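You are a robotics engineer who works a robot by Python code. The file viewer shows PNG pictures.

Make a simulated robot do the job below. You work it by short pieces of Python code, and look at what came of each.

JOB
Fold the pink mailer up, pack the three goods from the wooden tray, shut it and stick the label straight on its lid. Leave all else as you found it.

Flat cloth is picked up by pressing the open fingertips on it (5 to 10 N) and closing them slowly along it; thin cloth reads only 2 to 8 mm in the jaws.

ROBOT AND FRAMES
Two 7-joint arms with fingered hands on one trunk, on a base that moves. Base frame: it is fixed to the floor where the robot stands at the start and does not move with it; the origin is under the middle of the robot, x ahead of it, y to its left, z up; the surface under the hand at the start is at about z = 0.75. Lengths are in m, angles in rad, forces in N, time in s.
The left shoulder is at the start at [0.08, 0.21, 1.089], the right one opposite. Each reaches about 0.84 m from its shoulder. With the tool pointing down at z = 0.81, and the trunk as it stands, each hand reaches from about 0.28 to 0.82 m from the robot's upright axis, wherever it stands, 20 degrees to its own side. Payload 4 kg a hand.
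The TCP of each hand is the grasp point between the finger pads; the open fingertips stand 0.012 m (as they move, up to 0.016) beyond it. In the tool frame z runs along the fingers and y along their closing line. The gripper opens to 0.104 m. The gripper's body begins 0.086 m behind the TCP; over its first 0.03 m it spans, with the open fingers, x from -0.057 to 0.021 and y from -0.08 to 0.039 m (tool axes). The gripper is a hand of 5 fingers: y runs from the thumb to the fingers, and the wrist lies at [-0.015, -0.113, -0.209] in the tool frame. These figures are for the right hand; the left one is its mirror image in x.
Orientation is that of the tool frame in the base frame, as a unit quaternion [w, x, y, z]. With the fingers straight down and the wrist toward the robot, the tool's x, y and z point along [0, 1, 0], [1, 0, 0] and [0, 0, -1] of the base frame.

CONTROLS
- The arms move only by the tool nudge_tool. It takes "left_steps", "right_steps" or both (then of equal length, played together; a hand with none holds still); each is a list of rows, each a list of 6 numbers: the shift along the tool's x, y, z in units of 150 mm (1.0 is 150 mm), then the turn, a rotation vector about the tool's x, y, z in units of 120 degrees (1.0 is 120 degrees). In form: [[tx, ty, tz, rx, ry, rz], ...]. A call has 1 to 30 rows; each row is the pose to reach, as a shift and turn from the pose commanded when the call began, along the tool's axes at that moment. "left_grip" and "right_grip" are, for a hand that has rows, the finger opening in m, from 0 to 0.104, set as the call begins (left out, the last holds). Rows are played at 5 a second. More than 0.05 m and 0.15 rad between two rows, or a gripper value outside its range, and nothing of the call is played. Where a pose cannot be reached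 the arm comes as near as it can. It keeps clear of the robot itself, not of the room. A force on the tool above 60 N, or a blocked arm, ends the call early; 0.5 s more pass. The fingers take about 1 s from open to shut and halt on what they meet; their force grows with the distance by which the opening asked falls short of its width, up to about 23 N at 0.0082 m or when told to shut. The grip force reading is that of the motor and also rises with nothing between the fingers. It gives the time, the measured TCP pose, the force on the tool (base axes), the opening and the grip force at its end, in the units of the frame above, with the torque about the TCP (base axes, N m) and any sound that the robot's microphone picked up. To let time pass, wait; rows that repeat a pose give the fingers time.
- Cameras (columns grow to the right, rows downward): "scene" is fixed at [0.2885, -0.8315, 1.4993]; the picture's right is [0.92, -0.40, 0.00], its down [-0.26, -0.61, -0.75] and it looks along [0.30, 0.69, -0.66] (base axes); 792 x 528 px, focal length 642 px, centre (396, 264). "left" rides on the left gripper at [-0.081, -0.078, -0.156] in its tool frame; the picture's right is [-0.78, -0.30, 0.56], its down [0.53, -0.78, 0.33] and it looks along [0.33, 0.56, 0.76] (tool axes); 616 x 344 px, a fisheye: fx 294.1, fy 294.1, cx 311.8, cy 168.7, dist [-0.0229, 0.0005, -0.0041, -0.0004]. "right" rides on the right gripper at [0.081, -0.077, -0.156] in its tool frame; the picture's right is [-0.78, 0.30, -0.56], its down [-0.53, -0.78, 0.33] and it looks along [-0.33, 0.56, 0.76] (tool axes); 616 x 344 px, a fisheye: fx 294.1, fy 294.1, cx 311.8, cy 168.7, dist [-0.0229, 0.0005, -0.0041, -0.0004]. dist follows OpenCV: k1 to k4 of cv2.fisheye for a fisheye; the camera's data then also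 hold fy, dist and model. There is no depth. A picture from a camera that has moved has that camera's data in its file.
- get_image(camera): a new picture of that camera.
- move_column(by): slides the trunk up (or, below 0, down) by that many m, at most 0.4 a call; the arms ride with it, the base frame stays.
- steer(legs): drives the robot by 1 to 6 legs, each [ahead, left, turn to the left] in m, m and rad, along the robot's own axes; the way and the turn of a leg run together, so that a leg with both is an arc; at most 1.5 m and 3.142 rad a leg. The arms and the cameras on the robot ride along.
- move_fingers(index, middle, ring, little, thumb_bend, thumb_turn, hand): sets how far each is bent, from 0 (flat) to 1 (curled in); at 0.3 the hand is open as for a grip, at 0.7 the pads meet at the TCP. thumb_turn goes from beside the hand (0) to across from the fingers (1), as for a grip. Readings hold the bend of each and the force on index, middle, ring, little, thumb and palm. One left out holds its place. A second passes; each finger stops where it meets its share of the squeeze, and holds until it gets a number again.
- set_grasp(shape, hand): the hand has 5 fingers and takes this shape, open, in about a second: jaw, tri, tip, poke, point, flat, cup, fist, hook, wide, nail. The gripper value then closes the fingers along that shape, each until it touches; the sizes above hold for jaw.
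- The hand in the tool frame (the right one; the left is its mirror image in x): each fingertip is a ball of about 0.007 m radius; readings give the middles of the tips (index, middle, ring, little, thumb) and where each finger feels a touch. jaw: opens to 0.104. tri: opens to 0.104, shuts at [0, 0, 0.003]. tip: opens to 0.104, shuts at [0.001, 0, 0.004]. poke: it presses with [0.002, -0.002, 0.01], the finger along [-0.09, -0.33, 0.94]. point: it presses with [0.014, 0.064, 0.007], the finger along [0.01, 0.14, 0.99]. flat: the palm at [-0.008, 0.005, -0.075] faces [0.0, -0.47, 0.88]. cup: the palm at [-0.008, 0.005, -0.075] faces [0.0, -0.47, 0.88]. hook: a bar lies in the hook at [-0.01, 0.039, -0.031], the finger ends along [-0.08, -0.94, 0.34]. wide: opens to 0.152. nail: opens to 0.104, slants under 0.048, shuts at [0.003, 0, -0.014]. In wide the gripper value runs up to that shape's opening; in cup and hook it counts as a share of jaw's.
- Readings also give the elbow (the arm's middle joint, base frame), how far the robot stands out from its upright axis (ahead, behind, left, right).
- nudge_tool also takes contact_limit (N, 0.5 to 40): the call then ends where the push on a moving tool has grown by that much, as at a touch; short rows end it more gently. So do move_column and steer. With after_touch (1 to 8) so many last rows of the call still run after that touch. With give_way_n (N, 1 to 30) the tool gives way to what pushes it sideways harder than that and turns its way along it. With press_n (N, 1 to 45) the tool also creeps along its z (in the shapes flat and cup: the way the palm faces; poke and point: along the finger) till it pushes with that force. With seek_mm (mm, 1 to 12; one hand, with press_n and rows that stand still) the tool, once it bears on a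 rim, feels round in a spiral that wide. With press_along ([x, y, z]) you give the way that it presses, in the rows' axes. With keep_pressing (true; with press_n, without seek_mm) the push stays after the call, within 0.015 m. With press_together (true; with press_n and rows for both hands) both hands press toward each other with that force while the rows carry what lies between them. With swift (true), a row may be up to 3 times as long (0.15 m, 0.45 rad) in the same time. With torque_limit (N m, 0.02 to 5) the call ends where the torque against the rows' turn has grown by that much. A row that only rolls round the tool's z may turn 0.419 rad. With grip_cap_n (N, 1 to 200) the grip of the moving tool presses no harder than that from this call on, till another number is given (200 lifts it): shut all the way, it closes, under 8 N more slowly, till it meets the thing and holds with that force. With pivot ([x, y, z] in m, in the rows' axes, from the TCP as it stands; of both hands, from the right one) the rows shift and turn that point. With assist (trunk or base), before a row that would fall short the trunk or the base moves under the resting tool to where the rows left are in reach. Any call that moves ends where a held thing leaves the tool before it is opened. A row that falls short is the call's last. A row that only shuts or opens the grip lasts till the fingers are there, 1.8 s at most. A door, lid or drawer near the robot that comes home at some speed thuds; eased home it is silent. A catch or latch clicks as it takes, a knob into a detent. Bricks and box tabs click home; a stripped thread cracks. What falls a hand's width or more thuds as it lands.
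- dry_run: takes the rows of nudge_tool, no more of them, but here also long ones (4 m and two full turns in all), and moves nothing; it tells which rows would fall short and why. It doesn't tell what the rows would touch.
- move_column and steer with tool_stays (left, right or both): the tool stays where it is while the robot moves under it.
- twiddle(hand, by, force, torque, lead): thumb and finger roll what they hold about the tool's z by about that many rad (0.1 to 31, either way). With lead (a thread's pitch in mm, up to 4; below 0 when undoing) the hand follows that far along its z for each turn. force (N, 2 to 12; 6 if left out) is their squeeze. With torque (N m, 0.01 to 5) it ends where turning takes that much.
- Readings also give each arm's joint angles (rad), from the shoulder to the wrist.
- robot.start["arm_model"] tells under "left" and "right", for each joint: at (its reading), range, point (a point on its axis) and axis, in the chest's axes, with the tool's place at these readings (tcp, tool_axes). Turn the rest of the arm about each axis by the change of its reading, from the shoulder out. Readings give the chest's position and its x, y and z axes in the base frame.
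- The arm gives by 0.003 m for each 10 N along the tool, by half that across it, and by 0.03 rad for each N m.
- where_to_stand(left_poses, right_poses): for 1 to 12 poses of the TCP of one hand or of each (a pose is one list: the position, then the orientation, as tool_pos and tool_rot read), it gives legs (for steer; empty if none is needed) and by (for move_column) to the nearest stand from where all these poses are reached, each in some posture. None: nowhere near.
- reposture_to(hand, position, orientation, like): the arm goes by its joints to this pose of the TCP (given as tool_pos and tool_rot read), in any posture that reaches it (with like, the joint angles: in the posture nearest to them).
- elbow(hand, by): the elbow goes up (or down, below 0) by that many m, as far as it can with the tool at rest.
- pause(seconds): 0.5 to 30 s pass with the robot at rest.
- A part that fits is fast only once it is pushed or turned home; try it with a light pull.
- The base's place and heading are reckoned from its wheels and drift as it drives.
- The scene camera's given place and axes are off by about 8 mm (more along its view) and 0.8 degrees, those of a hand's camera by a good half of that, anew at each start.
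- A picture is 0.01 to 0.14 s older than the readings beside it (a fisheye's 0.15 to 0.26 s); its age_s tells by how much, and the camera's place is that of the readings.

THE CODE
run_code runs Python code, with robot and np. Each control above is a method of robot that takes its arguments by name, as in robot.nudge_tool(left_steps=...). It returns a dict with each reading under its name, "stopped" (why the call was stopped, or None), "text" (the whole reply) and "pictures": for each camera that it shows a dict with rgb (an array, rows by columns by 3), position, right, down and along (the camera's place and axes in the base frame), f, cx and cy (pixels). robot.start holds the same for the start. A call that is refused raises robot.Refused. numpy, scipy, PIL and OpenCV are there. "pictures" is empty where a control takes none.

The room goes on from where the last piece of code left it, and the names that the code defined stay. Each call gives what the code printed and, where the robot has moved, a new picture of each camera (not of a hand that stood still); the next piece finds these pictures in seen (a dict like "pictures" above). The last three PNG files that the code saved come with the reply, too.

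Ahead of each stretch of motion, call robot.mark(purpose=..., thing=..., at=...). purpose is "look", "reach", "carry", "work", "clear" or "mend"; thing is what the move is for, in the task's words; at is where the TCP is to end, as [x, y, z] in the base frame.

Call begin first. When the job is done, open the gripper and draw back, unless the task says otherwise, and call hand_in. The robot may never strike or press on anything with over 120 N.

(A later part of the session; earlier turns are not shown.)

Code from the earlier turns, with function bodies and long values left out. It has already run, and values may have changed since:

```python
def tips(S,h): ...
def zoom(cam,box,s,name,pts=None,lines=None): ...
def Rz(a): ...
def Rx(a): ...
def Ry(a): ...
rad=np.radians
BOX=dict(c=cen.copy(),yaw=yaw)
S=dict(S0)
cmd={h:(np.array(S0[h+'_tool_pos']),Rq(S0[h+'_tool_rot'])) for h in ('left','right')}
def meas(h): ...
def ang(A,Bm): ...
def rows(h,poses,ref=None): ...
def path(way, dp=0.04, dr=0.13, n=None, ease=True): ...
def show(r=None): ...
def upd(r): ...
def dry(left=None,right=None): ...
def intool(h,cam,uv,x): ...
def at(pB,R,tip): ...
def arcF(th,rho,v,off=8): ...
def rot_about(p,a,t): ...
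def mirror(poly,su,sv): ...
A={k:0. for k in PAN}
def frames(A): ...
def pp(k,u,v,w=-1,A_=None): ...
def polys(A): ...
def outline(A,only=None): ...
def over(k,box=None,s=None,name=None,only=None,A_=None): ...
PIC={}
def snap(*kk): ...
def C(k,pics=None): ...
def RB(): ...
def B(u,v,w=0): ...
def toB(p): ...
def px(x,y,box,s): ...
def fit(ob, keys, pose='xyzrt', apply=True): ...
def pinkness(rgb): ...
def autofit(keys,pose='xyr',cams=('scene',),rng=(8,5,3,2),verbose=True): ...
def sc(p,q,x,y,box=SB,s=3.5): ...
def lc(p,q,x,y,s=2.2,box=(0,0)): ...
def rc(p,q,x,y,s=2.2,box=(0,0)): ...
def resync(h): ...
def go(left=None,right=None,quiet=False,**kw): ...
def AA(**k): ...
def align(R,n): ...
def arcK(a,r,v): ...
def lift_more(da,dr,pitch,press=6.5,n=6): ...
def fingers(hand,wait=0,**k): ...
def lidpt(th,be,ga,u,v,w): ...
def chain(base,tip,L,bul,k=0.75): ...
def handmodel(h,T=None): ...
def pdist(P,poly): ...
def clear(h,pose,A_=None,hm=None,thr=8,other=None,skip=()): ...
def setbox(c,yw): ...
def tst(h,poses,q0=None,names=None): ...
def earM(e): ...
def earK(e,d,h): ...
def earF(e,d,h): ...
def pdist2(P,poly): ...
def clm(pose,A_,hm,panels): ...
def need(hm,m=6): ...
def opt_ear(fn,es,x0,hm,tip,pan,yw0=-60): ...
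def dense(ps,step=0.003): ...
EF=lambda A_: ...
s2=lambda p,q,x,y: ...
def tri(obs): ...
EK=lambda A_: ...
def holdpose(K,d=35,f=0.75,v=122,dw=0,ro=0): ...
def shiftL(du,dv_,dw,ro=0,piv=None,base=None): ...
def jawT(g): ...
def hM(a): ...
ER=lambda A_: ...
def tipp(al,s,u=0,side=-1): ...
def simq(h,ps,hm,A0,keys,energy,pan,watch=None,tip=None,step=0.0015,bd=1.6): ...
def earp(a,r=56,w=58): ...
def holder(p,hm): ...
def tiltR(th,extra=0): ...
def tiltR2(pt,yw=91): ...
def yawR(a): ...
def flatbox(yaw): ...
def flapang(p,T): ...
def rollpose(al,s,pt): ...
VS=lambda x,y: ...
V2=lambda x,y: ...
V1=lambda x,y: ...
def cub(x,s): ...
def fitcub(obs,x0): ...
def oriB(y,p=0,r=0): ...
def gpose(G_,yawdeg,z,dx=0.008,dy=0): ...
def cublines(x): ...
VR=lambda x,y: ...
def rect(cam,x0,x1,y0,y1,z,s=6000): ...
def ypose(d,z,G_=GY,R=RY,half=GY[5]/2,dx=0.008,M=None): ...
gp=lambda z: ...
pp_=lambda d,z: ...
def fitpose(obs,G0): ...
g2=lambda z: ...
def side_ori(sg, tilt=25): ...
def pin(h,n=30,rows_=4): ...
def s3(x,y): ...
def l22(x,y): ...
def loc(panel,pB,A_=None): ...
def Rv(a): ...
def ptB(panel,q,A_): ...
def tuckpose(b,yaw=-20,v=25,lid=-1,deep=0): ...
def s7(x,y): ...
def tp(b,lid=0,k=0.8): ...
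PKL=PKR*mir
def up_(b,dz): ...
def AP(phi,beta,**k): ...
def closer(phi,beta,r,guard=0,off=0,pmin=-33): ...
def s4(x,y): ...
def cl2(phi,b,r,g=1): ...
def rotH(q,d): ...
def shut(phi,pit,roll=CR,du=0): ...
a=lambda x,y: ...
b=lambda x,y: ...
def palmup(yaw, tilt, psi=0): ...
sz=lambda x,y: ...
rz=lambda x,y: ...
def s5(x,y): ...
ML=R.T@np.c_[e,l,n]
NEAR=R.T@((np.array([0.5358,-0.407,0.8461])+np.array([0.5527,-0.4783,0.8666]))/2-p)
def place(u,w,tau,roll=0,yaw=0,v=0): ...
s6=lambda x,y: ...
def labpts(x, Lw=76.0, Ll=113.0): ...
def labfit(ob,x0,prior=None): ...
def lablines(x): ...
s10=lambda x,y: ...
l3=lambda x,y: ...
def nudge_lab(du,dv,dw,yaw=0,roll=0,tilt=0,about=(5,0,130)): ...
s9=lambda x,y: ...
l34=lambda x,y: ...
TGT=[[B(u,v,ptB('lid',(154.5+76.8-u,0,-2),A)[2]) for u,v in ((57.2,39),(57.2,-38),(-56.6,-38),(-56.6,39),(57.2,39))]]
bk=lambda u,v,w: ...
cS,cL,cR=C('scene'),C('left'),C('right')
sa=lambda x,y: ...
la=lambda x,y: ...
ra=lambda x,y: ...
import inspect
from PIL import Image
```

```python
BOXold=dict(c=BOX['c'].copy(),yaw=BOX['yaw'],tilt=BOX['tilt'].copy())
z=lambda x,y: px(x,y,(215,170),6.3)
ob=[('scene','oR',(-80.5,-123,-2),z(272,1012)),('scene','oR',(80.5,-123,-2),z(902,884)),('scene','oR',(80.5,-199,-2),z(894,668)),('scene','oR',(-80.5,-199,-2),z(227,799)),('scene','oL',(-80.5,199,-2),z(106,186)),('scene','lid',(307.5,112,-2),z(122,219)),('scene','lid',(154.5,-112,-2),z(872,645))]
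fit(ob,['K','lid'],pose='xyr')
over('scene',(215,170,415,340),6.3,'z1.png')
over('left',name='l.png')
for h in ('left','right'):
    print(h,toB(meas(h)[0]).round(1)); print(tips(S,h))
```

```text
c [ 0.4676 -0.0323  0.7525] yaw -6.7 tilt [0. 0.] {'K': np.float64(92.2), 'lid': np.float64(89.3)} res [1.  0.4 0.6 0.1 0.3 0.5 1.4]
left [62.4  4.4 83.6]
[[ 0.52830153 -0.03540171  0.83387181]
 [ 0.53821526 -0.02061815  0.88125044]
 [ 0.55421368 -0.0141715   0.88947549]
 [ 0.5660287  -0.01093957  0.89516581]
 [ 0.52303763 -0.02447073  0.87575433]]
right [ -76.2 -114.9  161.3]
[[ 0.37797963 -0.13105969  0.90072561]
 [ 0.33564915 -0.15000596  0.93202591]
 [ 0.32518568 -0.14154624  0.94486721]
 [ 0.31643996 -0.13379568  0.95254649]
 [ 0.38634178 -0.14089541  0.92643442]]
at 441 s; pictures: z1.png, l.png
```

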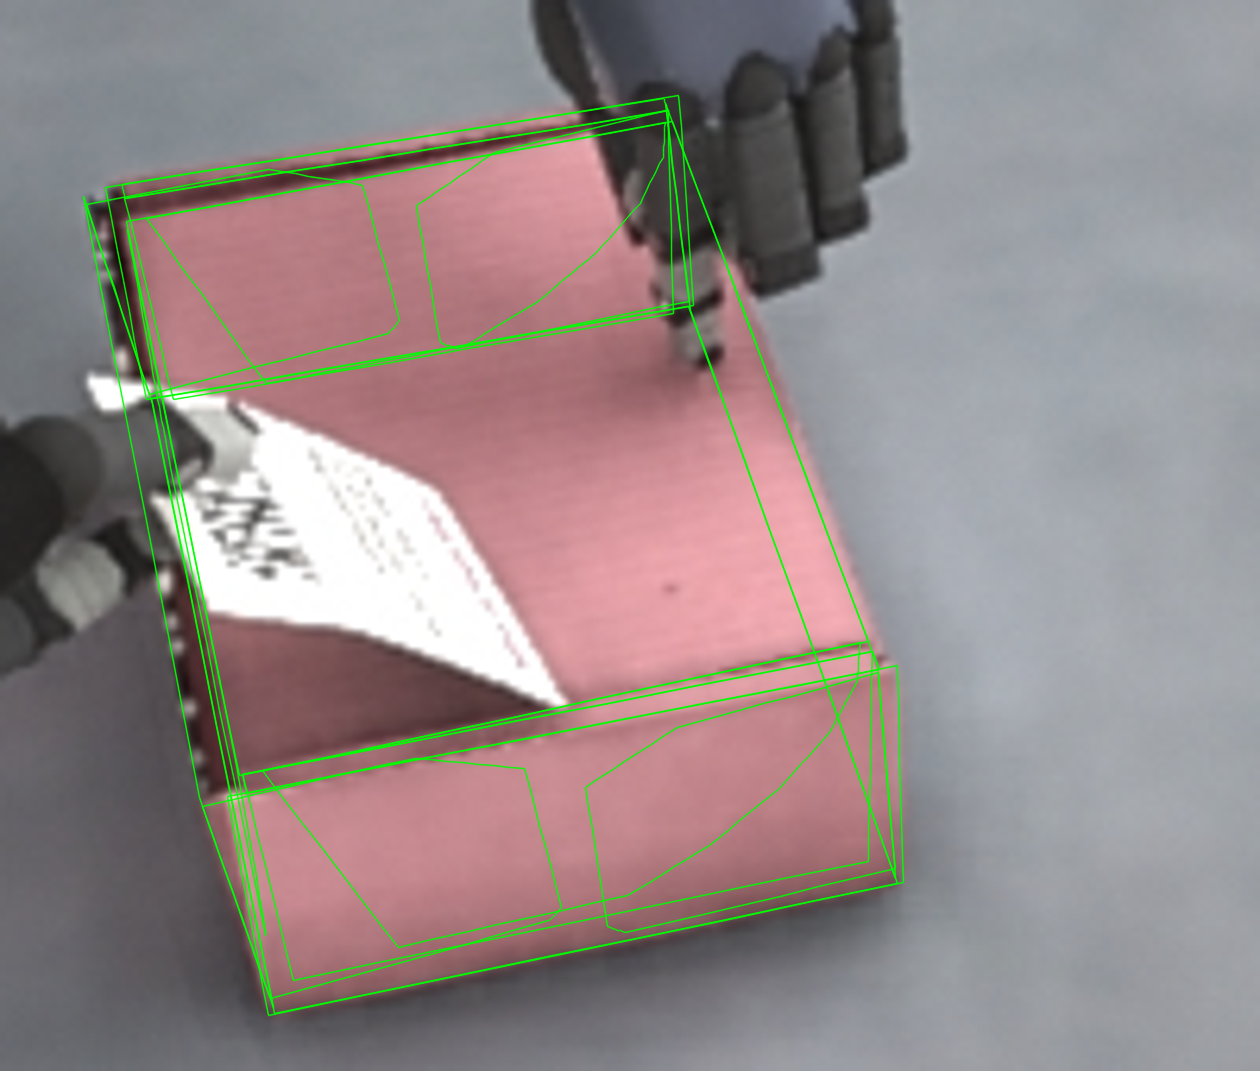

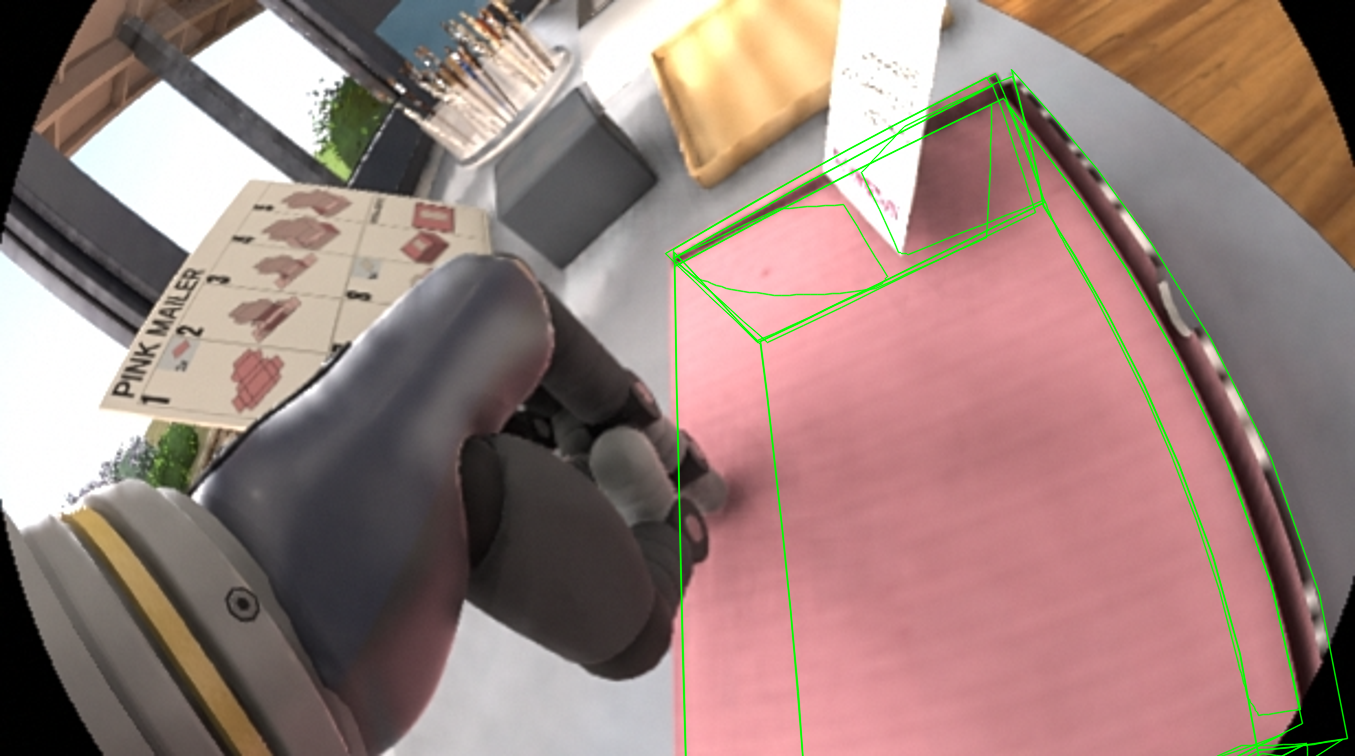

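```python
zoom(C('right'),(200,130,400,290),6,'r.png',pts=tips(S,'right')[[0,4]])
zoom(C('scene'),(205,215,315,295),11,'z1.png',pts=tips(S,'right')[[0,4]])
print(robot.start.keys())
print(robot.start.get('text','')[:3000])
```

```text
dict_keys(['stopped', 'text', 'clock', 'left_tool_pos', 'left_tool_rot', 'left_ft_force', 'left_wrist_torque', 'left_finger_gap', 'left_finger_force', 'left_shape', 'left_bend', 'left_finger forces', 'left_fingertips', 'left_joint angles', 'left_elbow', 'right_tool_pos', 'right_tool_rot', 'right_ft_force', 'right_wrist_torque', 'right_finger_gap', 'right_finger_force', 'right_shape', 'right_bend', 'right_finger forces', 'right_fingertips', 'right_joint angles', 'right_elbow', 'trunk travel left (down, up)', 'robot x, y, heading', 'stands out', 'chest position', 'chest axes', 'pictures', 'arm_model'])
clock: 0.0
left_tool_pos: [0.5042, 0.3152, 0.901]
left_tool_rot: [-0.001, 0.706, 0.708, -0.001]
left_ft_force: [0.6, 0.4, 0.1]
left_wrist_torque: [0.01, 0.01, -0.02]
left_finger_gap: 0.1038
left_finger_force: 0.1
left_shape: jaw
left_bend: [0.3, 0.3, 0.3, 0.3, 0.3, 0.97]
left_finger forces: [0.1, 0.0, 0.0, 0.0, 0.1, 0.0]
left_fingertips: [[-0.0063, 0.0576, 0.0033], [0.0106, 0.0594, 0.0045], [0.0276, 0.0597, -0.0004], [0.0436, 0.0568, -0.019], [0.0003, -0.0583, 0.002]]
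left_joint angles: [0.34, 0.721, 0.04, 1.84, 0.213, -1.941, -0.237]
left_elbow: [0.2519, 0.2707, 0.8528]
right_tool_pos: [0.4198, -0.0808, 0.877]
right_tool_rot: [0.001, 0.707, 0.707, -0.001]
right_ft_force: [-0.5, -0.2, 0.6]
right_wrist_torque: [-0.03, -0.03, -0.03]
right_finger_gap: 0.1034
right_finger_force: 0.0
right_shape: jaw
right_bend: [0.3, 0.3, 0.3, 0.3, 0.3, 0.97]
right_finger forces: [0.0, 0.1, 0.1, 0.0, 0.0, 0.0]
right_fingertips: [[0.0055, 0.0581, 0.0029], [-0.0103, 0.0586, 0.0047], [-0.0279, 0.0589, -0.0005], [-0.0433, 0.0562, -0.0197], [-0.0002, -0.0594, 0.0022]]
right_joint angles: [-0.532, 0.485, 0.07, 2.147, -0.337, -2.009, 0.218]
right_elbow: [0.1862, -0.1459, 0.8151]
trunk travel left (down, up): [-0.464, 0.376]
robot x, y, heading: [-0.0003, -0.0015, 0.0]
stands out: [0.58, 0.27, 0.378, 0.298]
chest position: [0.0023, 0.0028, 1.0887]
chest axes: [[1.0, 0.0, -0.0023], [0.0, 1.0, -0.0007], [0.0023, 0.0007, 1.0]]
at 441 s; pictures: r.png, z1.png
```

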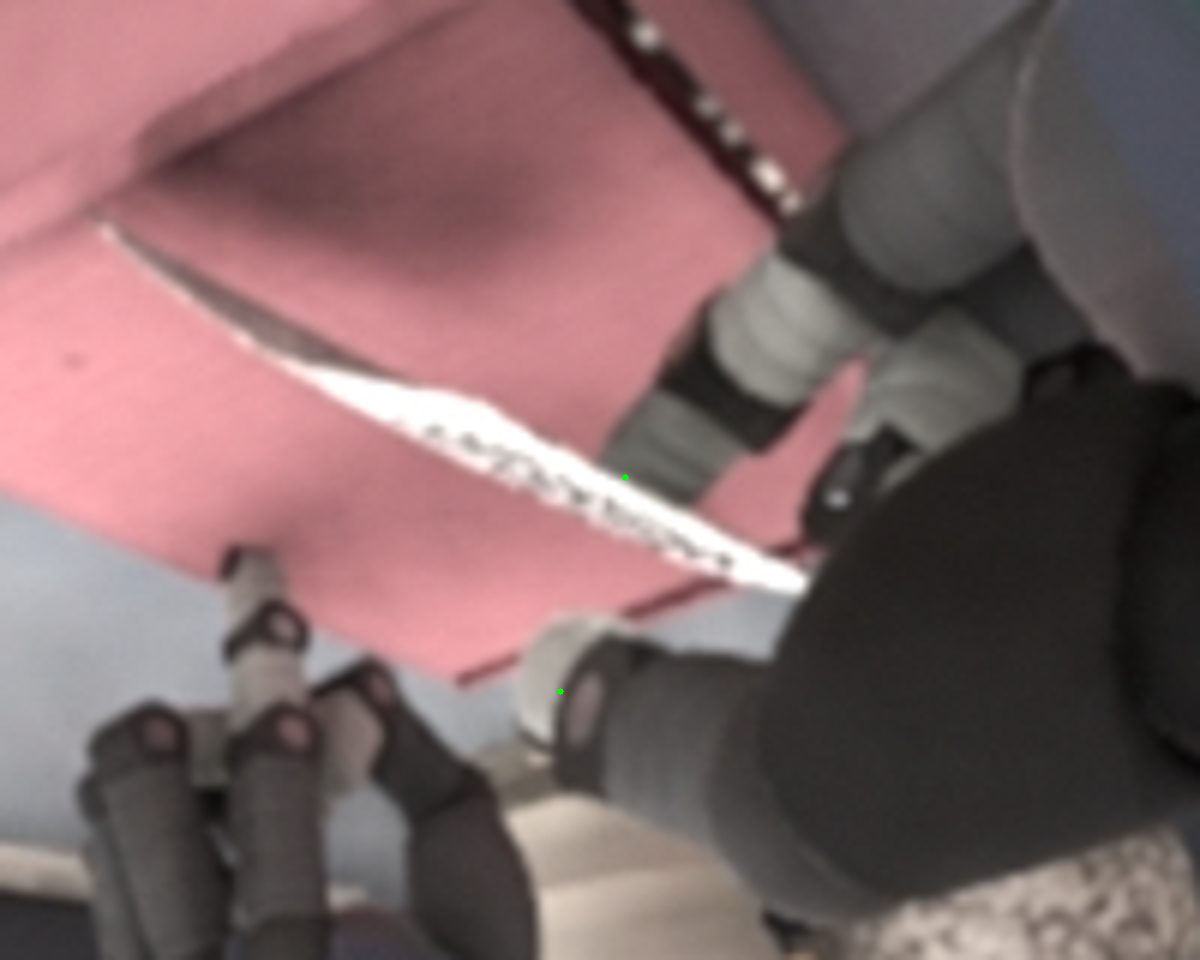

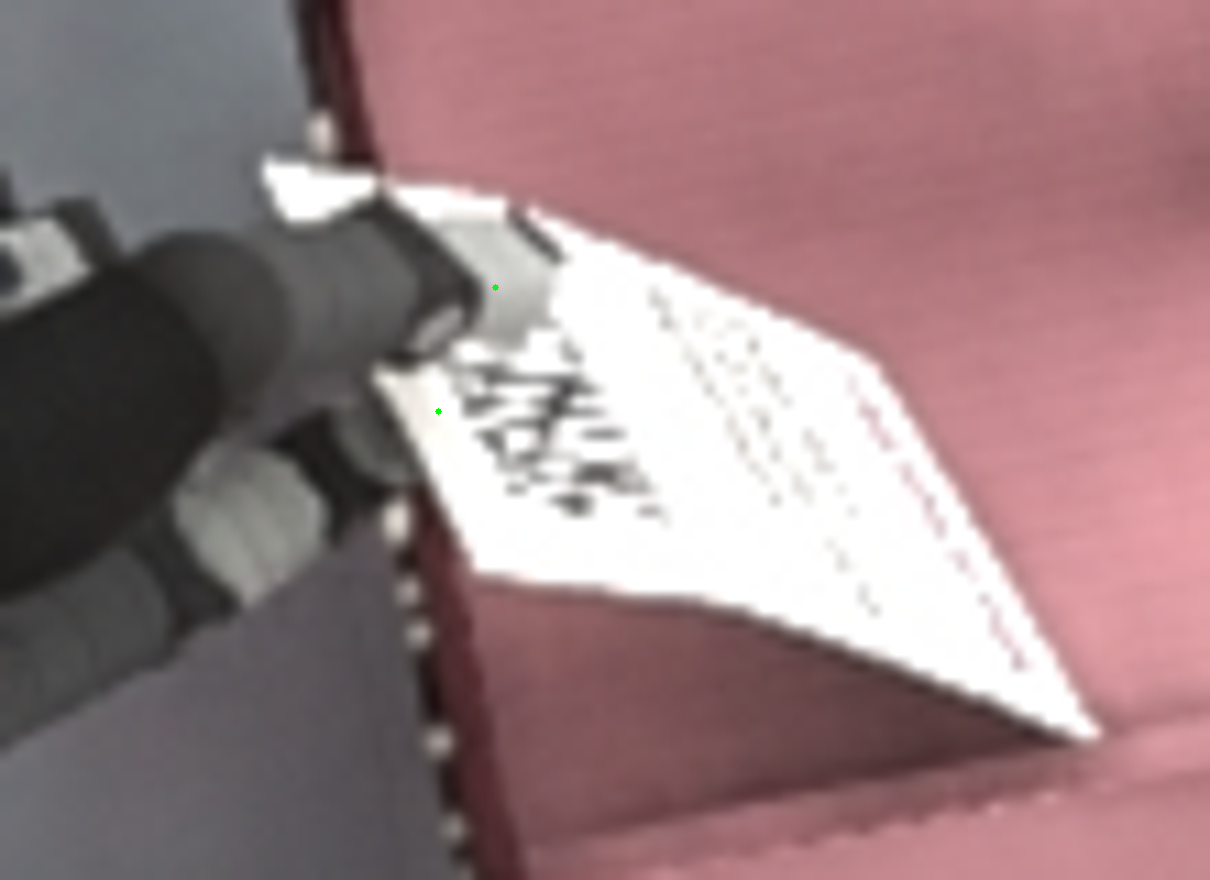

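```python
p,R=cmd['right']; print(np.round((p-meas('right')[0])*1000,1),ang(R,meas('right')[1]))
p2=p+np.array([0,0,0.022])
robot.mark(purpose='mend',thing='label',at=[float(x) for x in p2])
r=go(right=[(p,R)]*6+path([(p,R),(p2,R)],dp=0.006),right_grip=0.0,grip_cap_n=1.5)
snap('scene','left','right')
zoom(C('right'),(150,100,400,290),5,'r.png',pts=tips(S,'right')[[0,4]])
zoom(C('scene'),(195,170,415,340),5.7,'z1.png',pts=tips(S,'right')[[0,4]])
print(S['right_fingertips'],S['right_finger forces'],S.get('right_touch'))
```

```text
[-0.1  0.8 -2.2] 0.0030561923100946024
t 444.3 stopped: None
left B [61.5  5.3 85.3] xyz [ 0.5293 -0.0342  0.8378] F [0.3, 0.7, 4.6] gap 0.0001 ff [4.2, 0.0, 0.1, 0.1, 0.0, 0.0] elb [0.2472, 0.1914, 0.9683] err [-0.5  0.   1. ] 0.01
right B [ -76.3 -113.7  181.7] xyz [ 0.3785 -0.1362  0.9342] F [-0.1, 0.4, 0.1] gap 0.0036 ff [0.6, 0.0, 0.1, 0.0, 0.0, 0.0] elb [0.0354, -0.0509, 0.9694] err [0.1 0.4 0.6] 0.004
  > left_still pressing with: 5
  > left_touch: [[-0.0048, 0.0031, 0.0102], -, -, -, -]
  > right_touch: [[-0.0004, 0.0041, 0.0052], -, -, -, -]
  > right joints allow a turn about the tool's z of: [0.524, -0.175]
  > stops so far: 1, the hardest at 63 N
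[[0.0009, 0.0096, 0.0025], [-0.0093, -0.0032, -0.0493], [-0.0253, -0.0069, -0.058], [-0.0366, -0.0075, -0.0633], [-0.0006, -0.005, 0.0013]] [0.6, 0.0, 0.1, 0.0, 0.0, 0.0] [[-0.0004, 0.0041, 0.0052], None, None, None, None]
at 444 s; pictures: scene, right, r.png, z1.png
```

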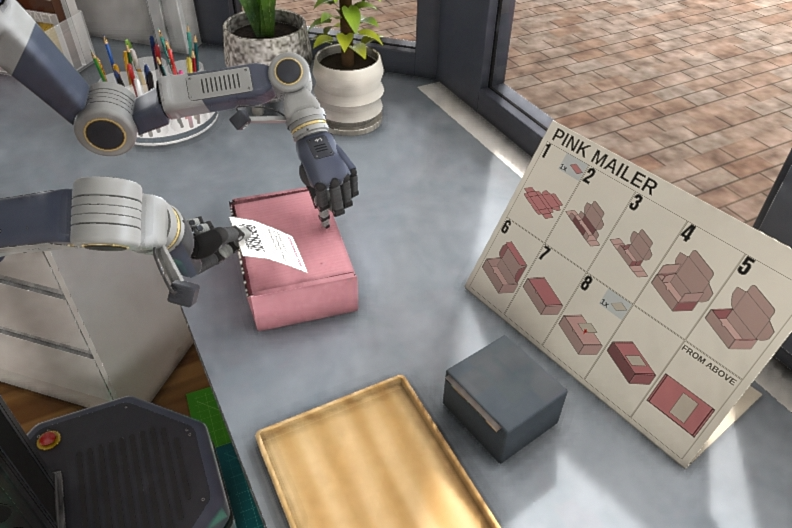

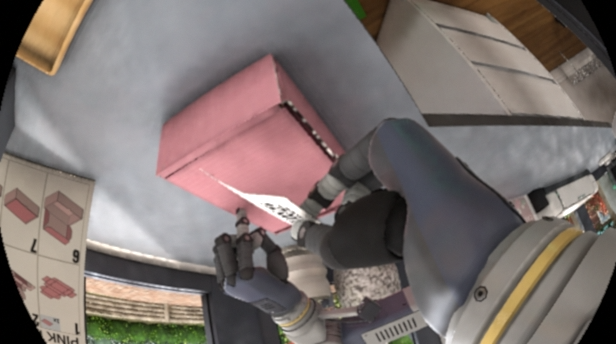

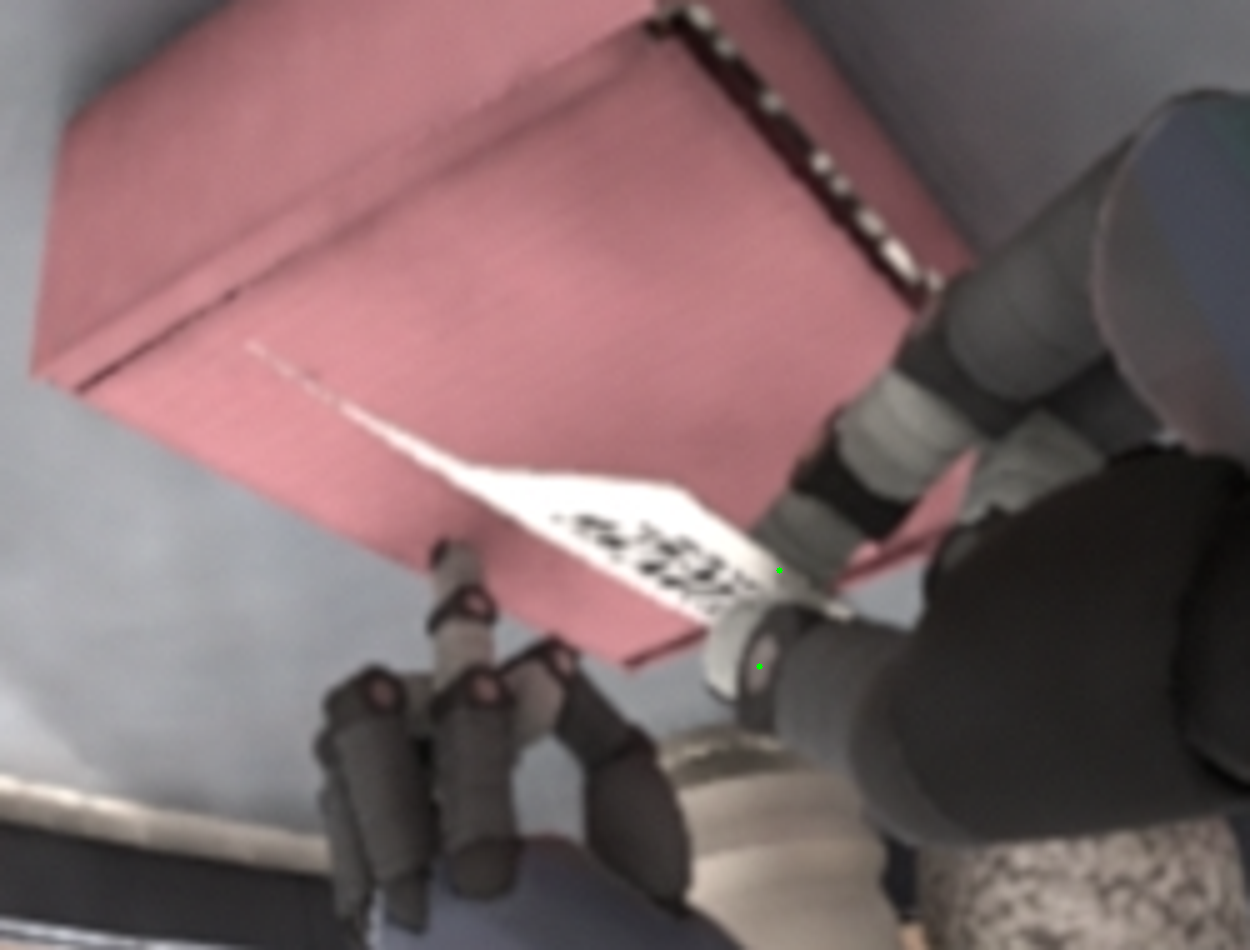

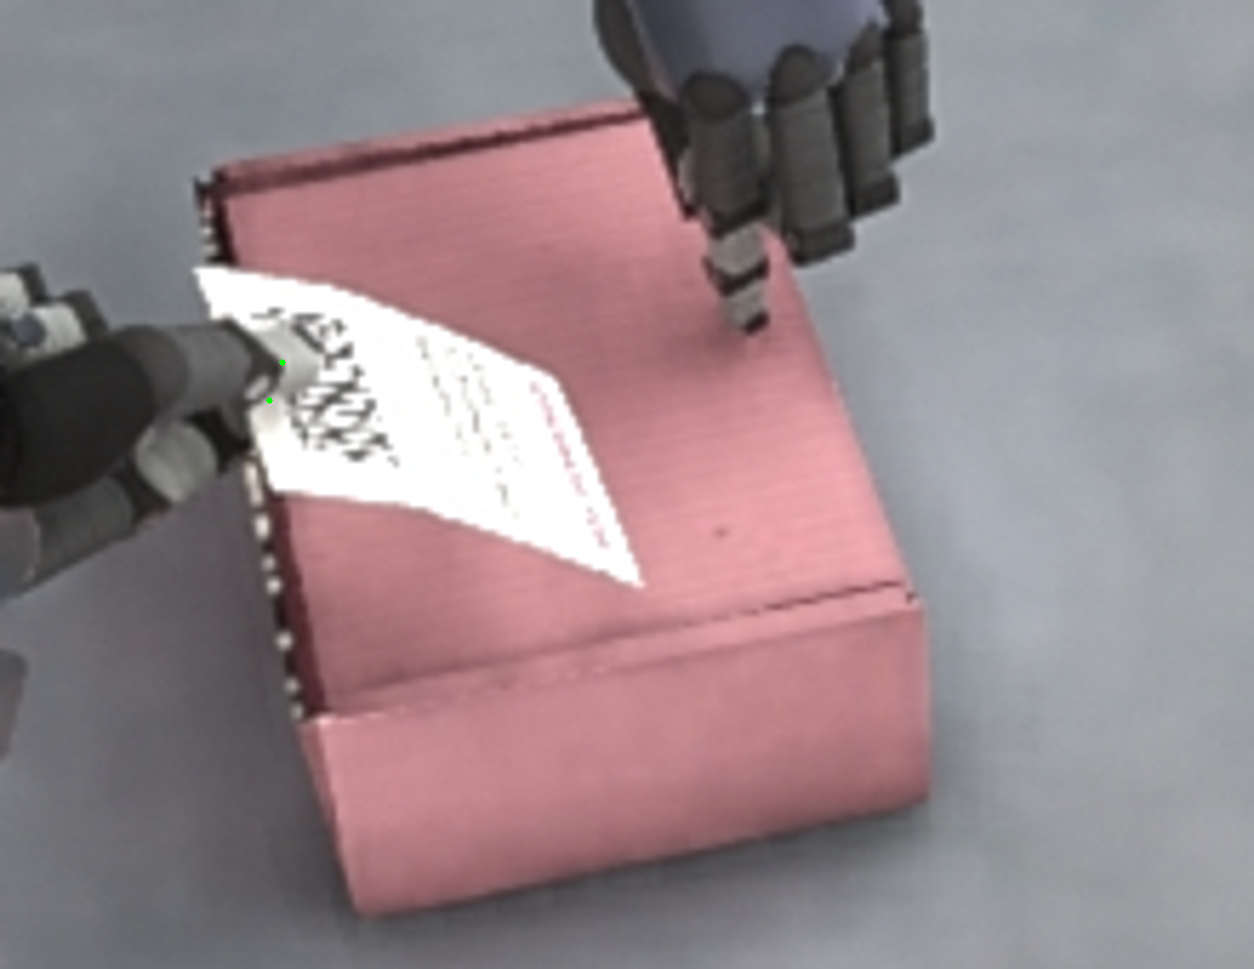

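```python
zoom(C('left'),(300,0,520,150),5.5,'l.png')
zoom(C('scene'),(220,205,320,285),12,'z1.png')
print(S['right_bend'],S['right_finger_force'],S['right_joint angles'])
```

```text
[0.68, 0.94, 0.96, 0.98, 0.7, 1.0] 1.2 [1.408, -0.534, -0.904, 2.321, 0.356, -1.834, 2.492]
at 444 s; pictures: l.png, z1.png
```

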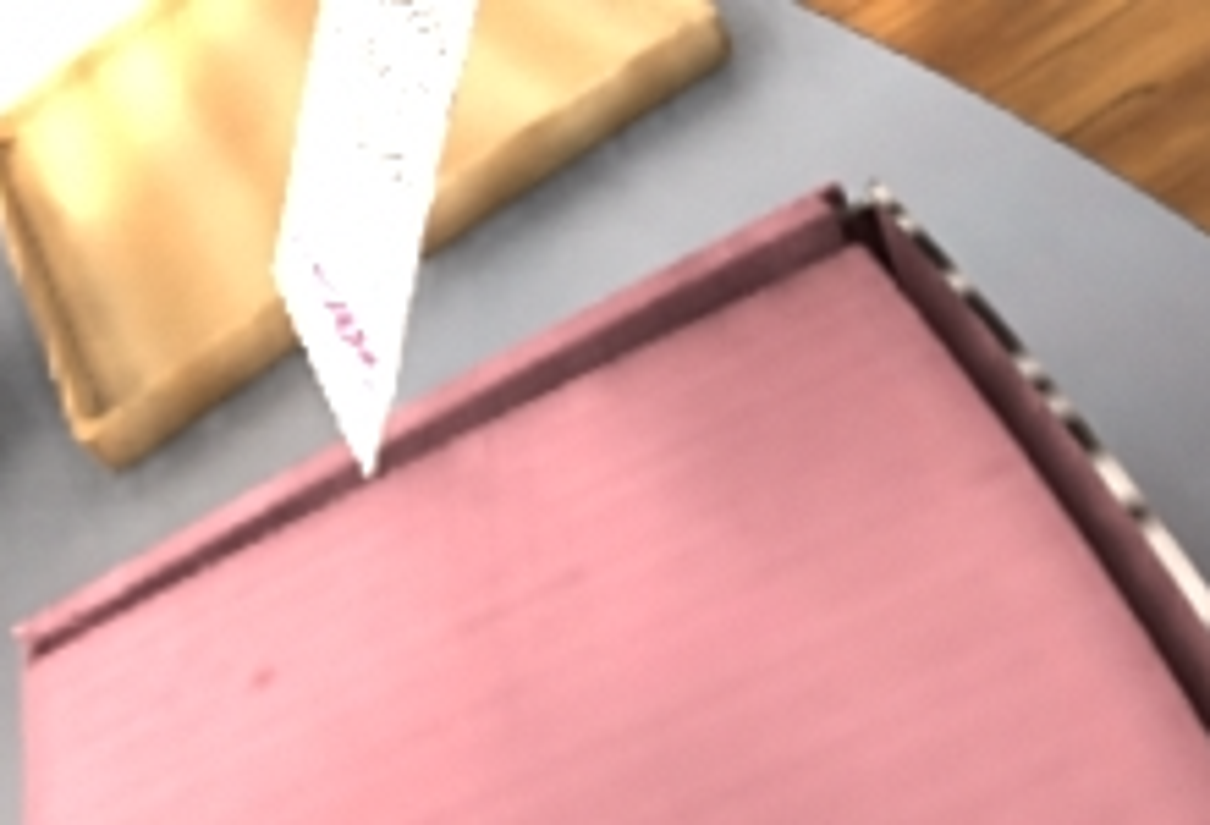

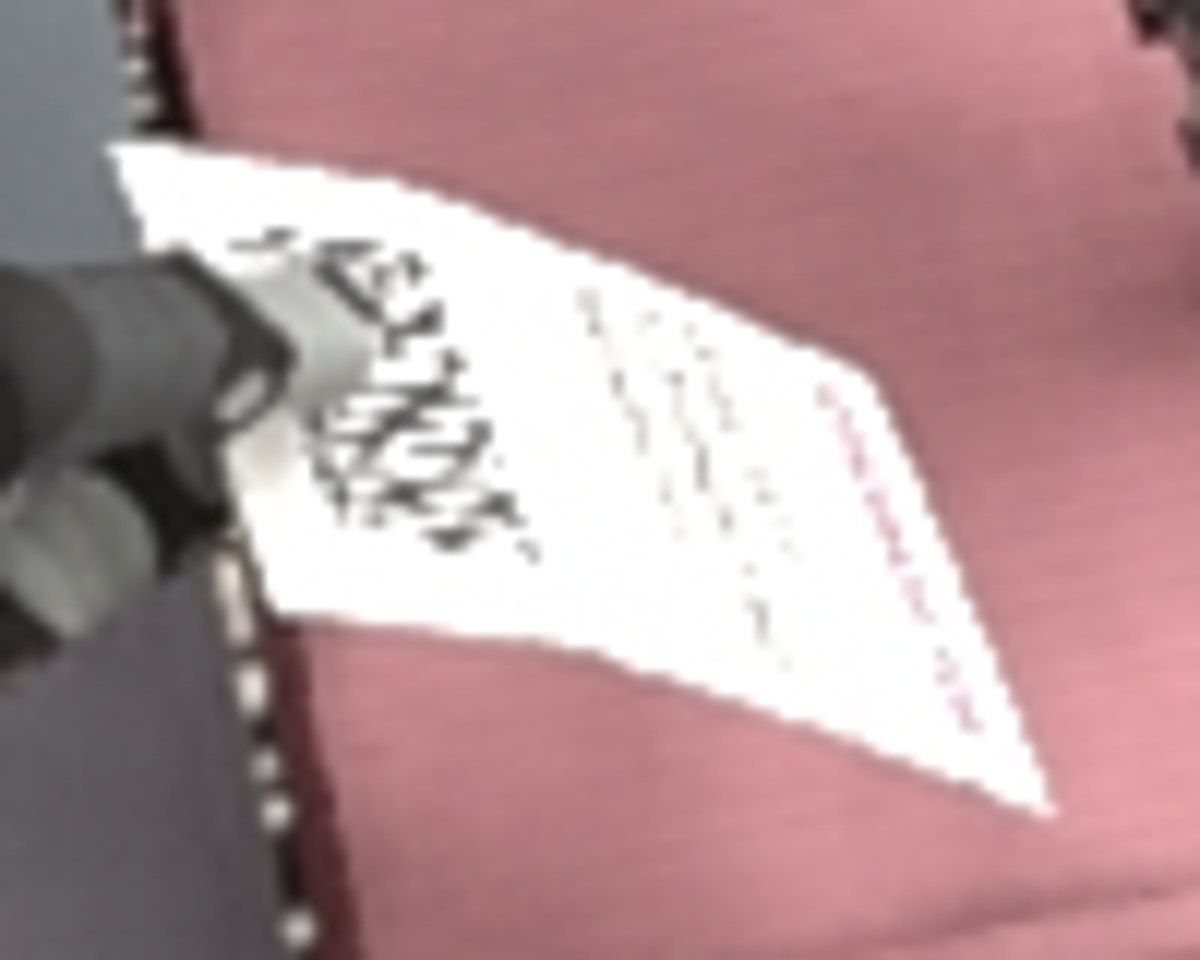

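```python
zs=lambda x,y: px(x,y,(220,205),12); zl=lambda x,y: px(x,y,(300,0),5.5); zr=lambda x,y: px(x,y,(150,100),5)
ob=[('scene',0,0,zs(108,146)),('scene',0,1,zs(278,612)),('scene',3,0,zs(872,372)),('scene',3,1,zs(1056,816)),('scene',1,0,zs(400,180)),('scene',1,1,zs(575,648)),
('left',3,1,zl(274,272)),('left',3,0,zl(369,479))]
X=labfit(ob,np.array([-82,-115,178,0,20,0,15,3,76,113.]))
print(toB(tips(S,'right')[0]),toB(tips(S,'right')[4]))
zoom(C('right'),(150,100,400,290),5,'r.png',lines=lablines(X))
zoom(C('scene'),(220,205,320,285),12,'z1.png',lines=lablines(X))
p,R=meas('right')
M=RB()@Rz(rad(X[3]))@Ry(rad(X[4]))@Rx(rad(X[5]))
ML2=R.T@M; NEAR2=R.T@(B(*X[:3])-p); print(ML2,NEAR2,np.degrees(ang(ML,ML2)))
```

```text
near [ -85.3 -109.8  180.8] yaw/tilt/roll [10.7 28.7  9.1] bends [15.2  0.4] size [ 76.9 113.1] res [0.2 0.2 1.3 0.9 0.6 0.3 0.3 0.4]
[[[-89.4, -71.9, 186.2], [-81.2, -147.7, 175.5]], [[-4.2, -52.7, 115.8], [4.1, -128.4, 105.1]]]
[ -77.96968553 -110.67118556  172.34953883] [ -73.33950658 -113.80877858  185.971835  ]
[[ 0.39575291 -0.90947023 -0.12745016]
 [ 0.09397732  0.17815836 -0.97950389]
 [ 0.91353593  0.37566409  0.15597626]] [-0.00619032  0.00554858 -0.00524767] 23.96319591918559
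at 444 s; pictures: r.png, z1.png
```

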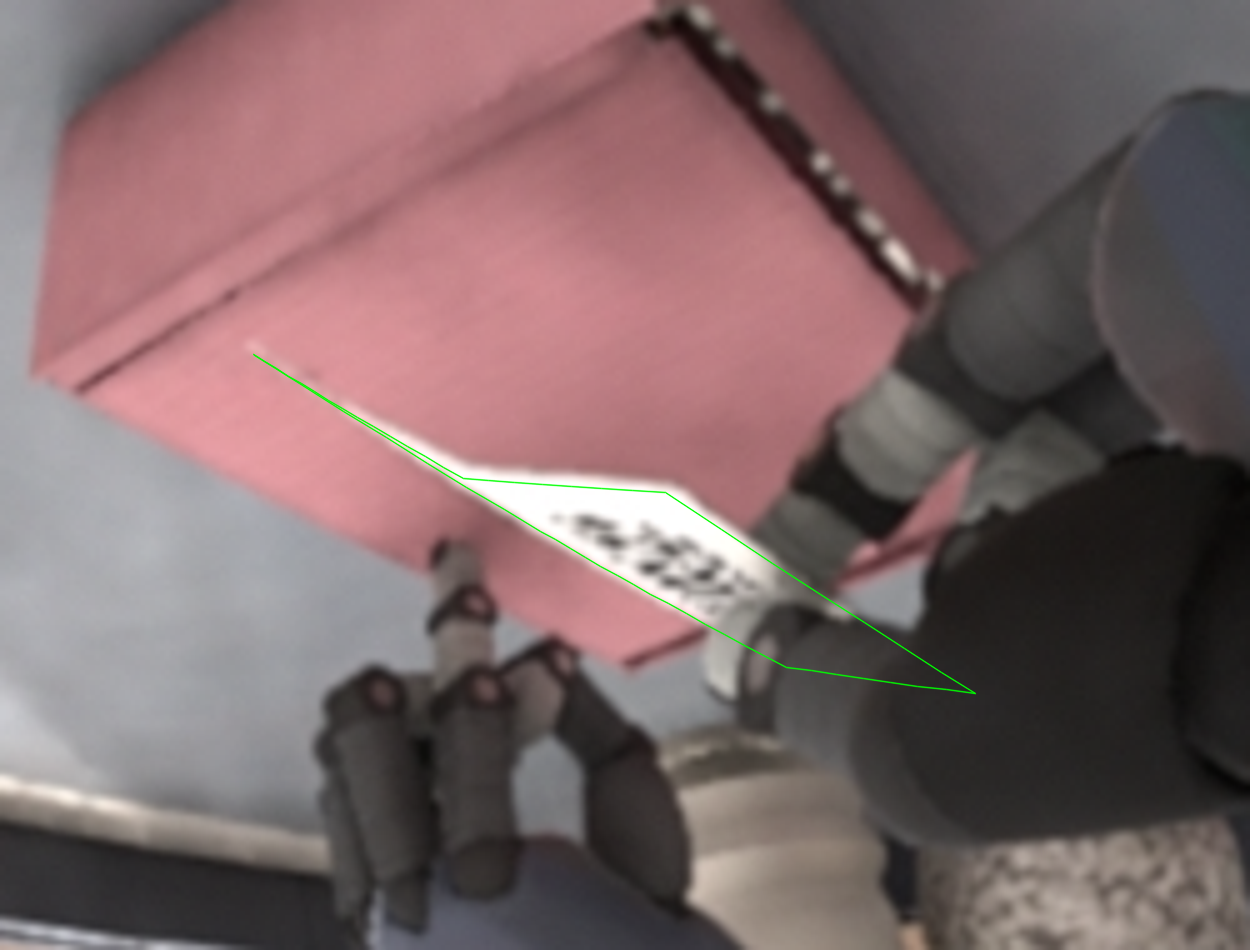

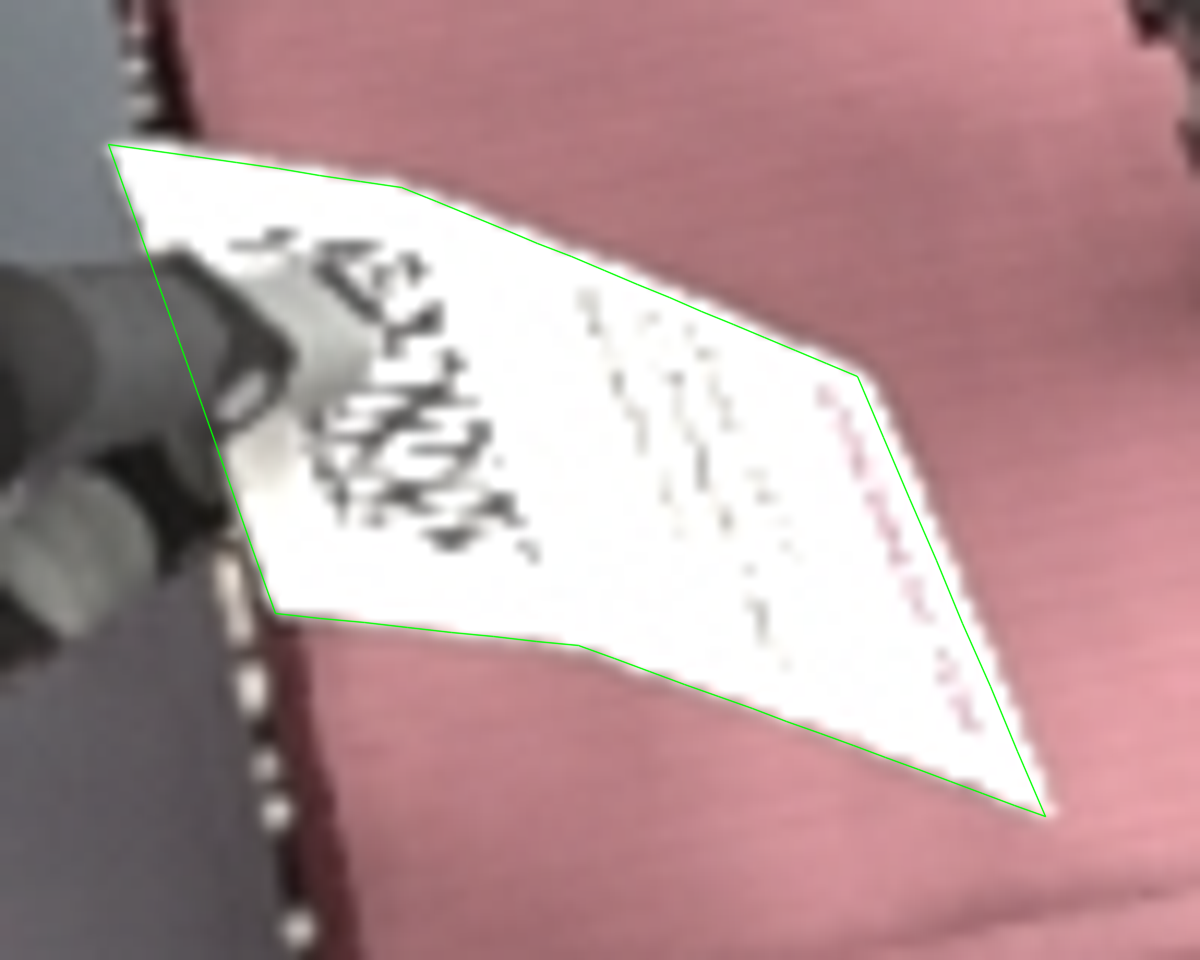

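```python
ML,NEAR=ML2,NEAR2
M=frames(A); 
for q in [(154.5,0,-2),(231,0,-2),(307.5,0,-2),(154.5,112,-2),(307.5,112,-2),(154.5,-112,-2),(307.5,-112,-2)]: print(q,(M['lid']@np.array(list(q)+[1.]))[:3].round(1))
print(TGT)
print(toB(tips(S,'left')[0]), S['left_touch'], toB(meas('left')[0]+meas('left')[1]@np.array(S['left_touch'][0])))
```

```text
(154.5, 0, -2) [76.1  0.  75.4]
(231, 0, -2) [-0.4  0.  73.4]
(307.5, 0, -2) [-76.9   0.   71.4]
(154.5, 112, -2) [ 76.1 112.   75.4]
(307.5, 112, -2) [-76.9 112.   71.4]
(154.5, -112, -2) [  76.1 -112.    75.4]
(307.5, -112, -2) [ -76.9 -112.    71.4]
[[array([ 0.54638393, -0.00177461,  0.82735536]), array([ 0.53592912, -0.07806155,  0.82735536]), array([ 0.42318297, -0.06261015,  0.82380019]), array([0.43363778, 0.01367679, 0.82380019]), array([ 0.54638393, -0.00177461,  0.82735536])]]
[59.36967295  4.05904671 82.31883203] [[-0.0048, 0.0031, 0.0102], None, None, None, None] [57.71466399 -0.66128202 75.99036918]
at 444 s; pictures: none, as the robot has not moved
```

```python
lw=lambda u: 73.4+0.026*u
TGT=[[B(56.6,38.5,lw(56.6)),B(56.6,-38.5,lw(56.6)),B(-57.4,-38.5,lw(-57.4)),B(-57.4,38.5,lw(-57.4)),B(56.6,38.5,lw(56.6))]]
def lay(c1u,c1w,tau,**k):  # right pose from the place of the near crease
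    return place(c1u-38*np.cos(rad(tau)),c1w+38*np.sin(rad(tau)),tau,**k)
hmR=handmodel('right'); hmL=handmodel('left')
for tau in (15,25,30,35,40,50,60):
    P=lay(-19.4,lw(-19.4)+0.5,tau)
    print(tau,toB(P[0]).round(1),clear('right',P,hm=hmR,thr=15))
    tst('right',[P])
print('hover')
for tau in (10,15,20,25,30):
    a=rad(tau+16); P=lay(56.6-76*np.cos(a),lw(56.6)+8+76*np.sin(a),tau)
    print(tau,toB(P[0]).round(1)); tst('right',[P])
print([j['range'] for j in robot.start['arm_model']['right']['joints']] if 'joints' in robot.start['arm_model']['right'] else robot.start['arm_model']['right'])
```

```text
15 [-48.2  -4.6  86.8] mid0/F:-9 idx2/lid:-8 idx1/tuck:-8 mid1/F:-7 idx0/tuck:-6 idx0/F:-5 ring0/F:-3 idx1/lid:-3 mid1/tuck:-2 mid1/lid:-2 mid0/tuck:-1 idx1/F:0 mid0/lid:1 ring1/F:2 idx0/lid:3 ring0/lid:7 ring0/tuck:7 mid2/F:8 lit0/F:11 ring1/lid:11 ring1/tuck:11 idx2/tuck:11 th2/lid:11 mid2/lid:14 mid2/tuck:14 lit1/F:15
right 0 [ 0.419 -0.031  0.839] err 0.0000 0.000 [ 1.07 -0.87 -0.83  1.91  0.18 -0.75  2.29] elb [-0.05 -0.01  1.04] wr [ 0.23 -0.09  0.97]
25 [-45.4  -4.6  91.6] idx1/tuck:-9 idx1/lid:-9 mid0/F:-8 idx0/F:-6 idx2/lid:-4 idx0/tuck:-4 idx0/lid:-4 mid1/F:-2 idx1/F:0 mid0/lid:1 mid0/tuck:1 mid1/lid:4 mid1/tuck:4 ring0/F:8 idx2/tuck:12 ring1/F:14 ring0/lid:15 ring0/tuck:15
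right 0 [ 0.422 -0.032  0.844] err 0.0000 0.000 [ 1.15 -0.81 -1.    1.95 -0.07 -1.01  2.58] elb [-0.03 -0.01  1.02] wr [ 0.26 -0.1   1.  ]
30 [-43.8  -4.6  93.8] idx0/F:-5 idx1/lid:-5 idx1/tuck:-5 idx0/lid:-2 idx0/tuck:-2 mid0/F:-2 idx2/lid:-1 idx1/F:0 mid1/F:4 mid0/lid:5 mid0/tuck:5 mid1/lid:9 mid1/tuck:9 idx2/tuck:13 ring0/F:14
right 0 [ 0.424 -0.032  0.846] err 0.0000 0.000 [ 1.21 -0.75 -1.1   1.96 -0.14 -1.15  2.71] elb [-0.01 -0.02  1.01] wr [ 0.27 -0.1   1.02]
35 [-41.9  -4.6  95.8] idx0/F:-2 idx1/lid:0 idx1/tuck:0 idx0/lid:2 idx0/tuck:2 idx1/F:2 idx2/lid:2 mid0/F:3 mid0/lid:9 mid0/tuck:9 mid1/F:10 mid1/lid:14 mid1/tuck:14 idx2/tuck:15
right 0 [ 0.425 -0.032  0.848] err 0.0000 0.000 [ 1.29 -0.7  -1.22  1.95 -0.18 -1.3   2.8 ] elb [ 0.   -0.02  0.99] wr [ 0.29 -0.1   1.03]
40 [-39.8  -4.6  97.7] idx0/F:3 idx1/lid:4 idx1/tuck:5 idx2/lid:6 idx1/F:6 idx0/lid:6 idx0/tuck:6 mid0/F:9 mid0/lid:14 mid0/tuck:14
right 0 [ 0.428 -0.032  0.85 ] err 0.0000 0.000 [ 1.4  -0.68 -1.34  1.93 -0.21 -1.43  2.86] elb [ 0.03 -0.02  0.99] wr [ 0.31 -0.1   1.05]
50 [-35.3  -4.6 100.9] idx1/lid:11 idx2/lid:12 idx0/F:14 idx1/F:15
right 0 [ 0.432 -0.033  0.853] err 0.0000 0.000 [ 1.66 -0.73 -1.53  1.85 -0.3  -1.66  2.89] elb [ 0.08 -0.01  1.  ] wr [ 0.35 -0.11  1.06]
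60 [-30.3  -4.6 103.2] 
right 0 [ 0.437 -0.033  0.856] err 0.0001 0.001 [ 1.87 -0.86 -1.61  1.73 -0.46 -1.81  2.86] elb [0.12 0.01 1.02] wr [ 0.39 -0.11  1.08]
hover
10 [-41.6  -4.6 127. ]
right 0 [ 0.426 -0.032  0.88 ] err 0.0000 0.000 [ 1.03 -0.89 -0.86  1.99  0.18 -0.73  2.28] elb [-0.06 -0.01  1.04] wr [ 0.23 -0.09  0.99]
15 [-37.3  -4.6 135.4]
right 0 [ 0.43  -0.033  0.888] err 0.0000 0.000 [ 1.09 -0.87 -0.97  2.03  0.01 -0.88  2.45] elb [-0.05 -0.01  1.03] wr [ 0.24 -0.1   1.02]
20 [-32.4  -4.6 143.4]
right 0 [ 0.435 -0.033  0.896] err 0.0000 0.000 [ 1.15 -0.81 -1.1   2.05 -0.12 -1.04  2.62] elb [-0.03 -0.01  1.02] wr [ 0.26 -0.1   1.04]
25 [-26.8  -4.6 150.9]
right 0 [ 0.44  -0.034  0.903] err 0.0000 0.000 [ 1.25 -0.74 -1.25  2.05 -0.19 -1.22  2.76] elb [-0.01 -0.02  1.  ] wr [ 0.28 -0.1   1.06]
30 [-20.5  -4.6 157.9]
right 0 [ 0.447 -0.034  0.91 ] err 0.0000 0.000 [ 1.39 -0.72 -1.41  2.04 -0.24 -1.39  2.82] elb [ 0.02 -0.02  0.99] wr [ 0.3  -0.1   1.08]
{'at': [-0.5325, 0.48555, 0.07051, 2.14606, -0.33702, -2.0094, 0.21799], 'range': [[-1.8675, 1.8675], [-1.15192, 2.16421], [-2.56563, 2.56563], [0.03491, 2.56563], [-2.86234, 2.86234], [-2.00713, 2.00713], [-3.00197, 3.00197]], 'point': [[0.0773, -0.2108, 0.0701], [0.0775, -0.2108, 0.0001], [0.1138, -0.1894, -0.0794], [0.1828, -0.1473, -0.2742], [0.2103, -0.1367, -0.1807], [0.3015, -0.0968, -0.0026], [0.3438, -0.0968, -0.0584]], 'axis': [[0.0023, 0.0007, -1.0], [0.5077, -0.8615, 0.0006], [0.4041, 0.2375, -0.8833], [0.4528, -0.891, -0.0325], [0.4471, 0.1953, 0.8729], [0.1722, -0.9764, 0.1303], [0.6048, 0.0004, -0.7963]], 'slides': [False, False, False, False, False, False, False], 'tcp': [0.4157, -0.0817, -0.2114], 'tool_axes': [[0.0, 1.0, 0.0005], [1.0, 0.0, 0.0038], [0.0038, 0.0005, -1.0]]}
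at 444 s; pictures: none, as the robot has not moved
```

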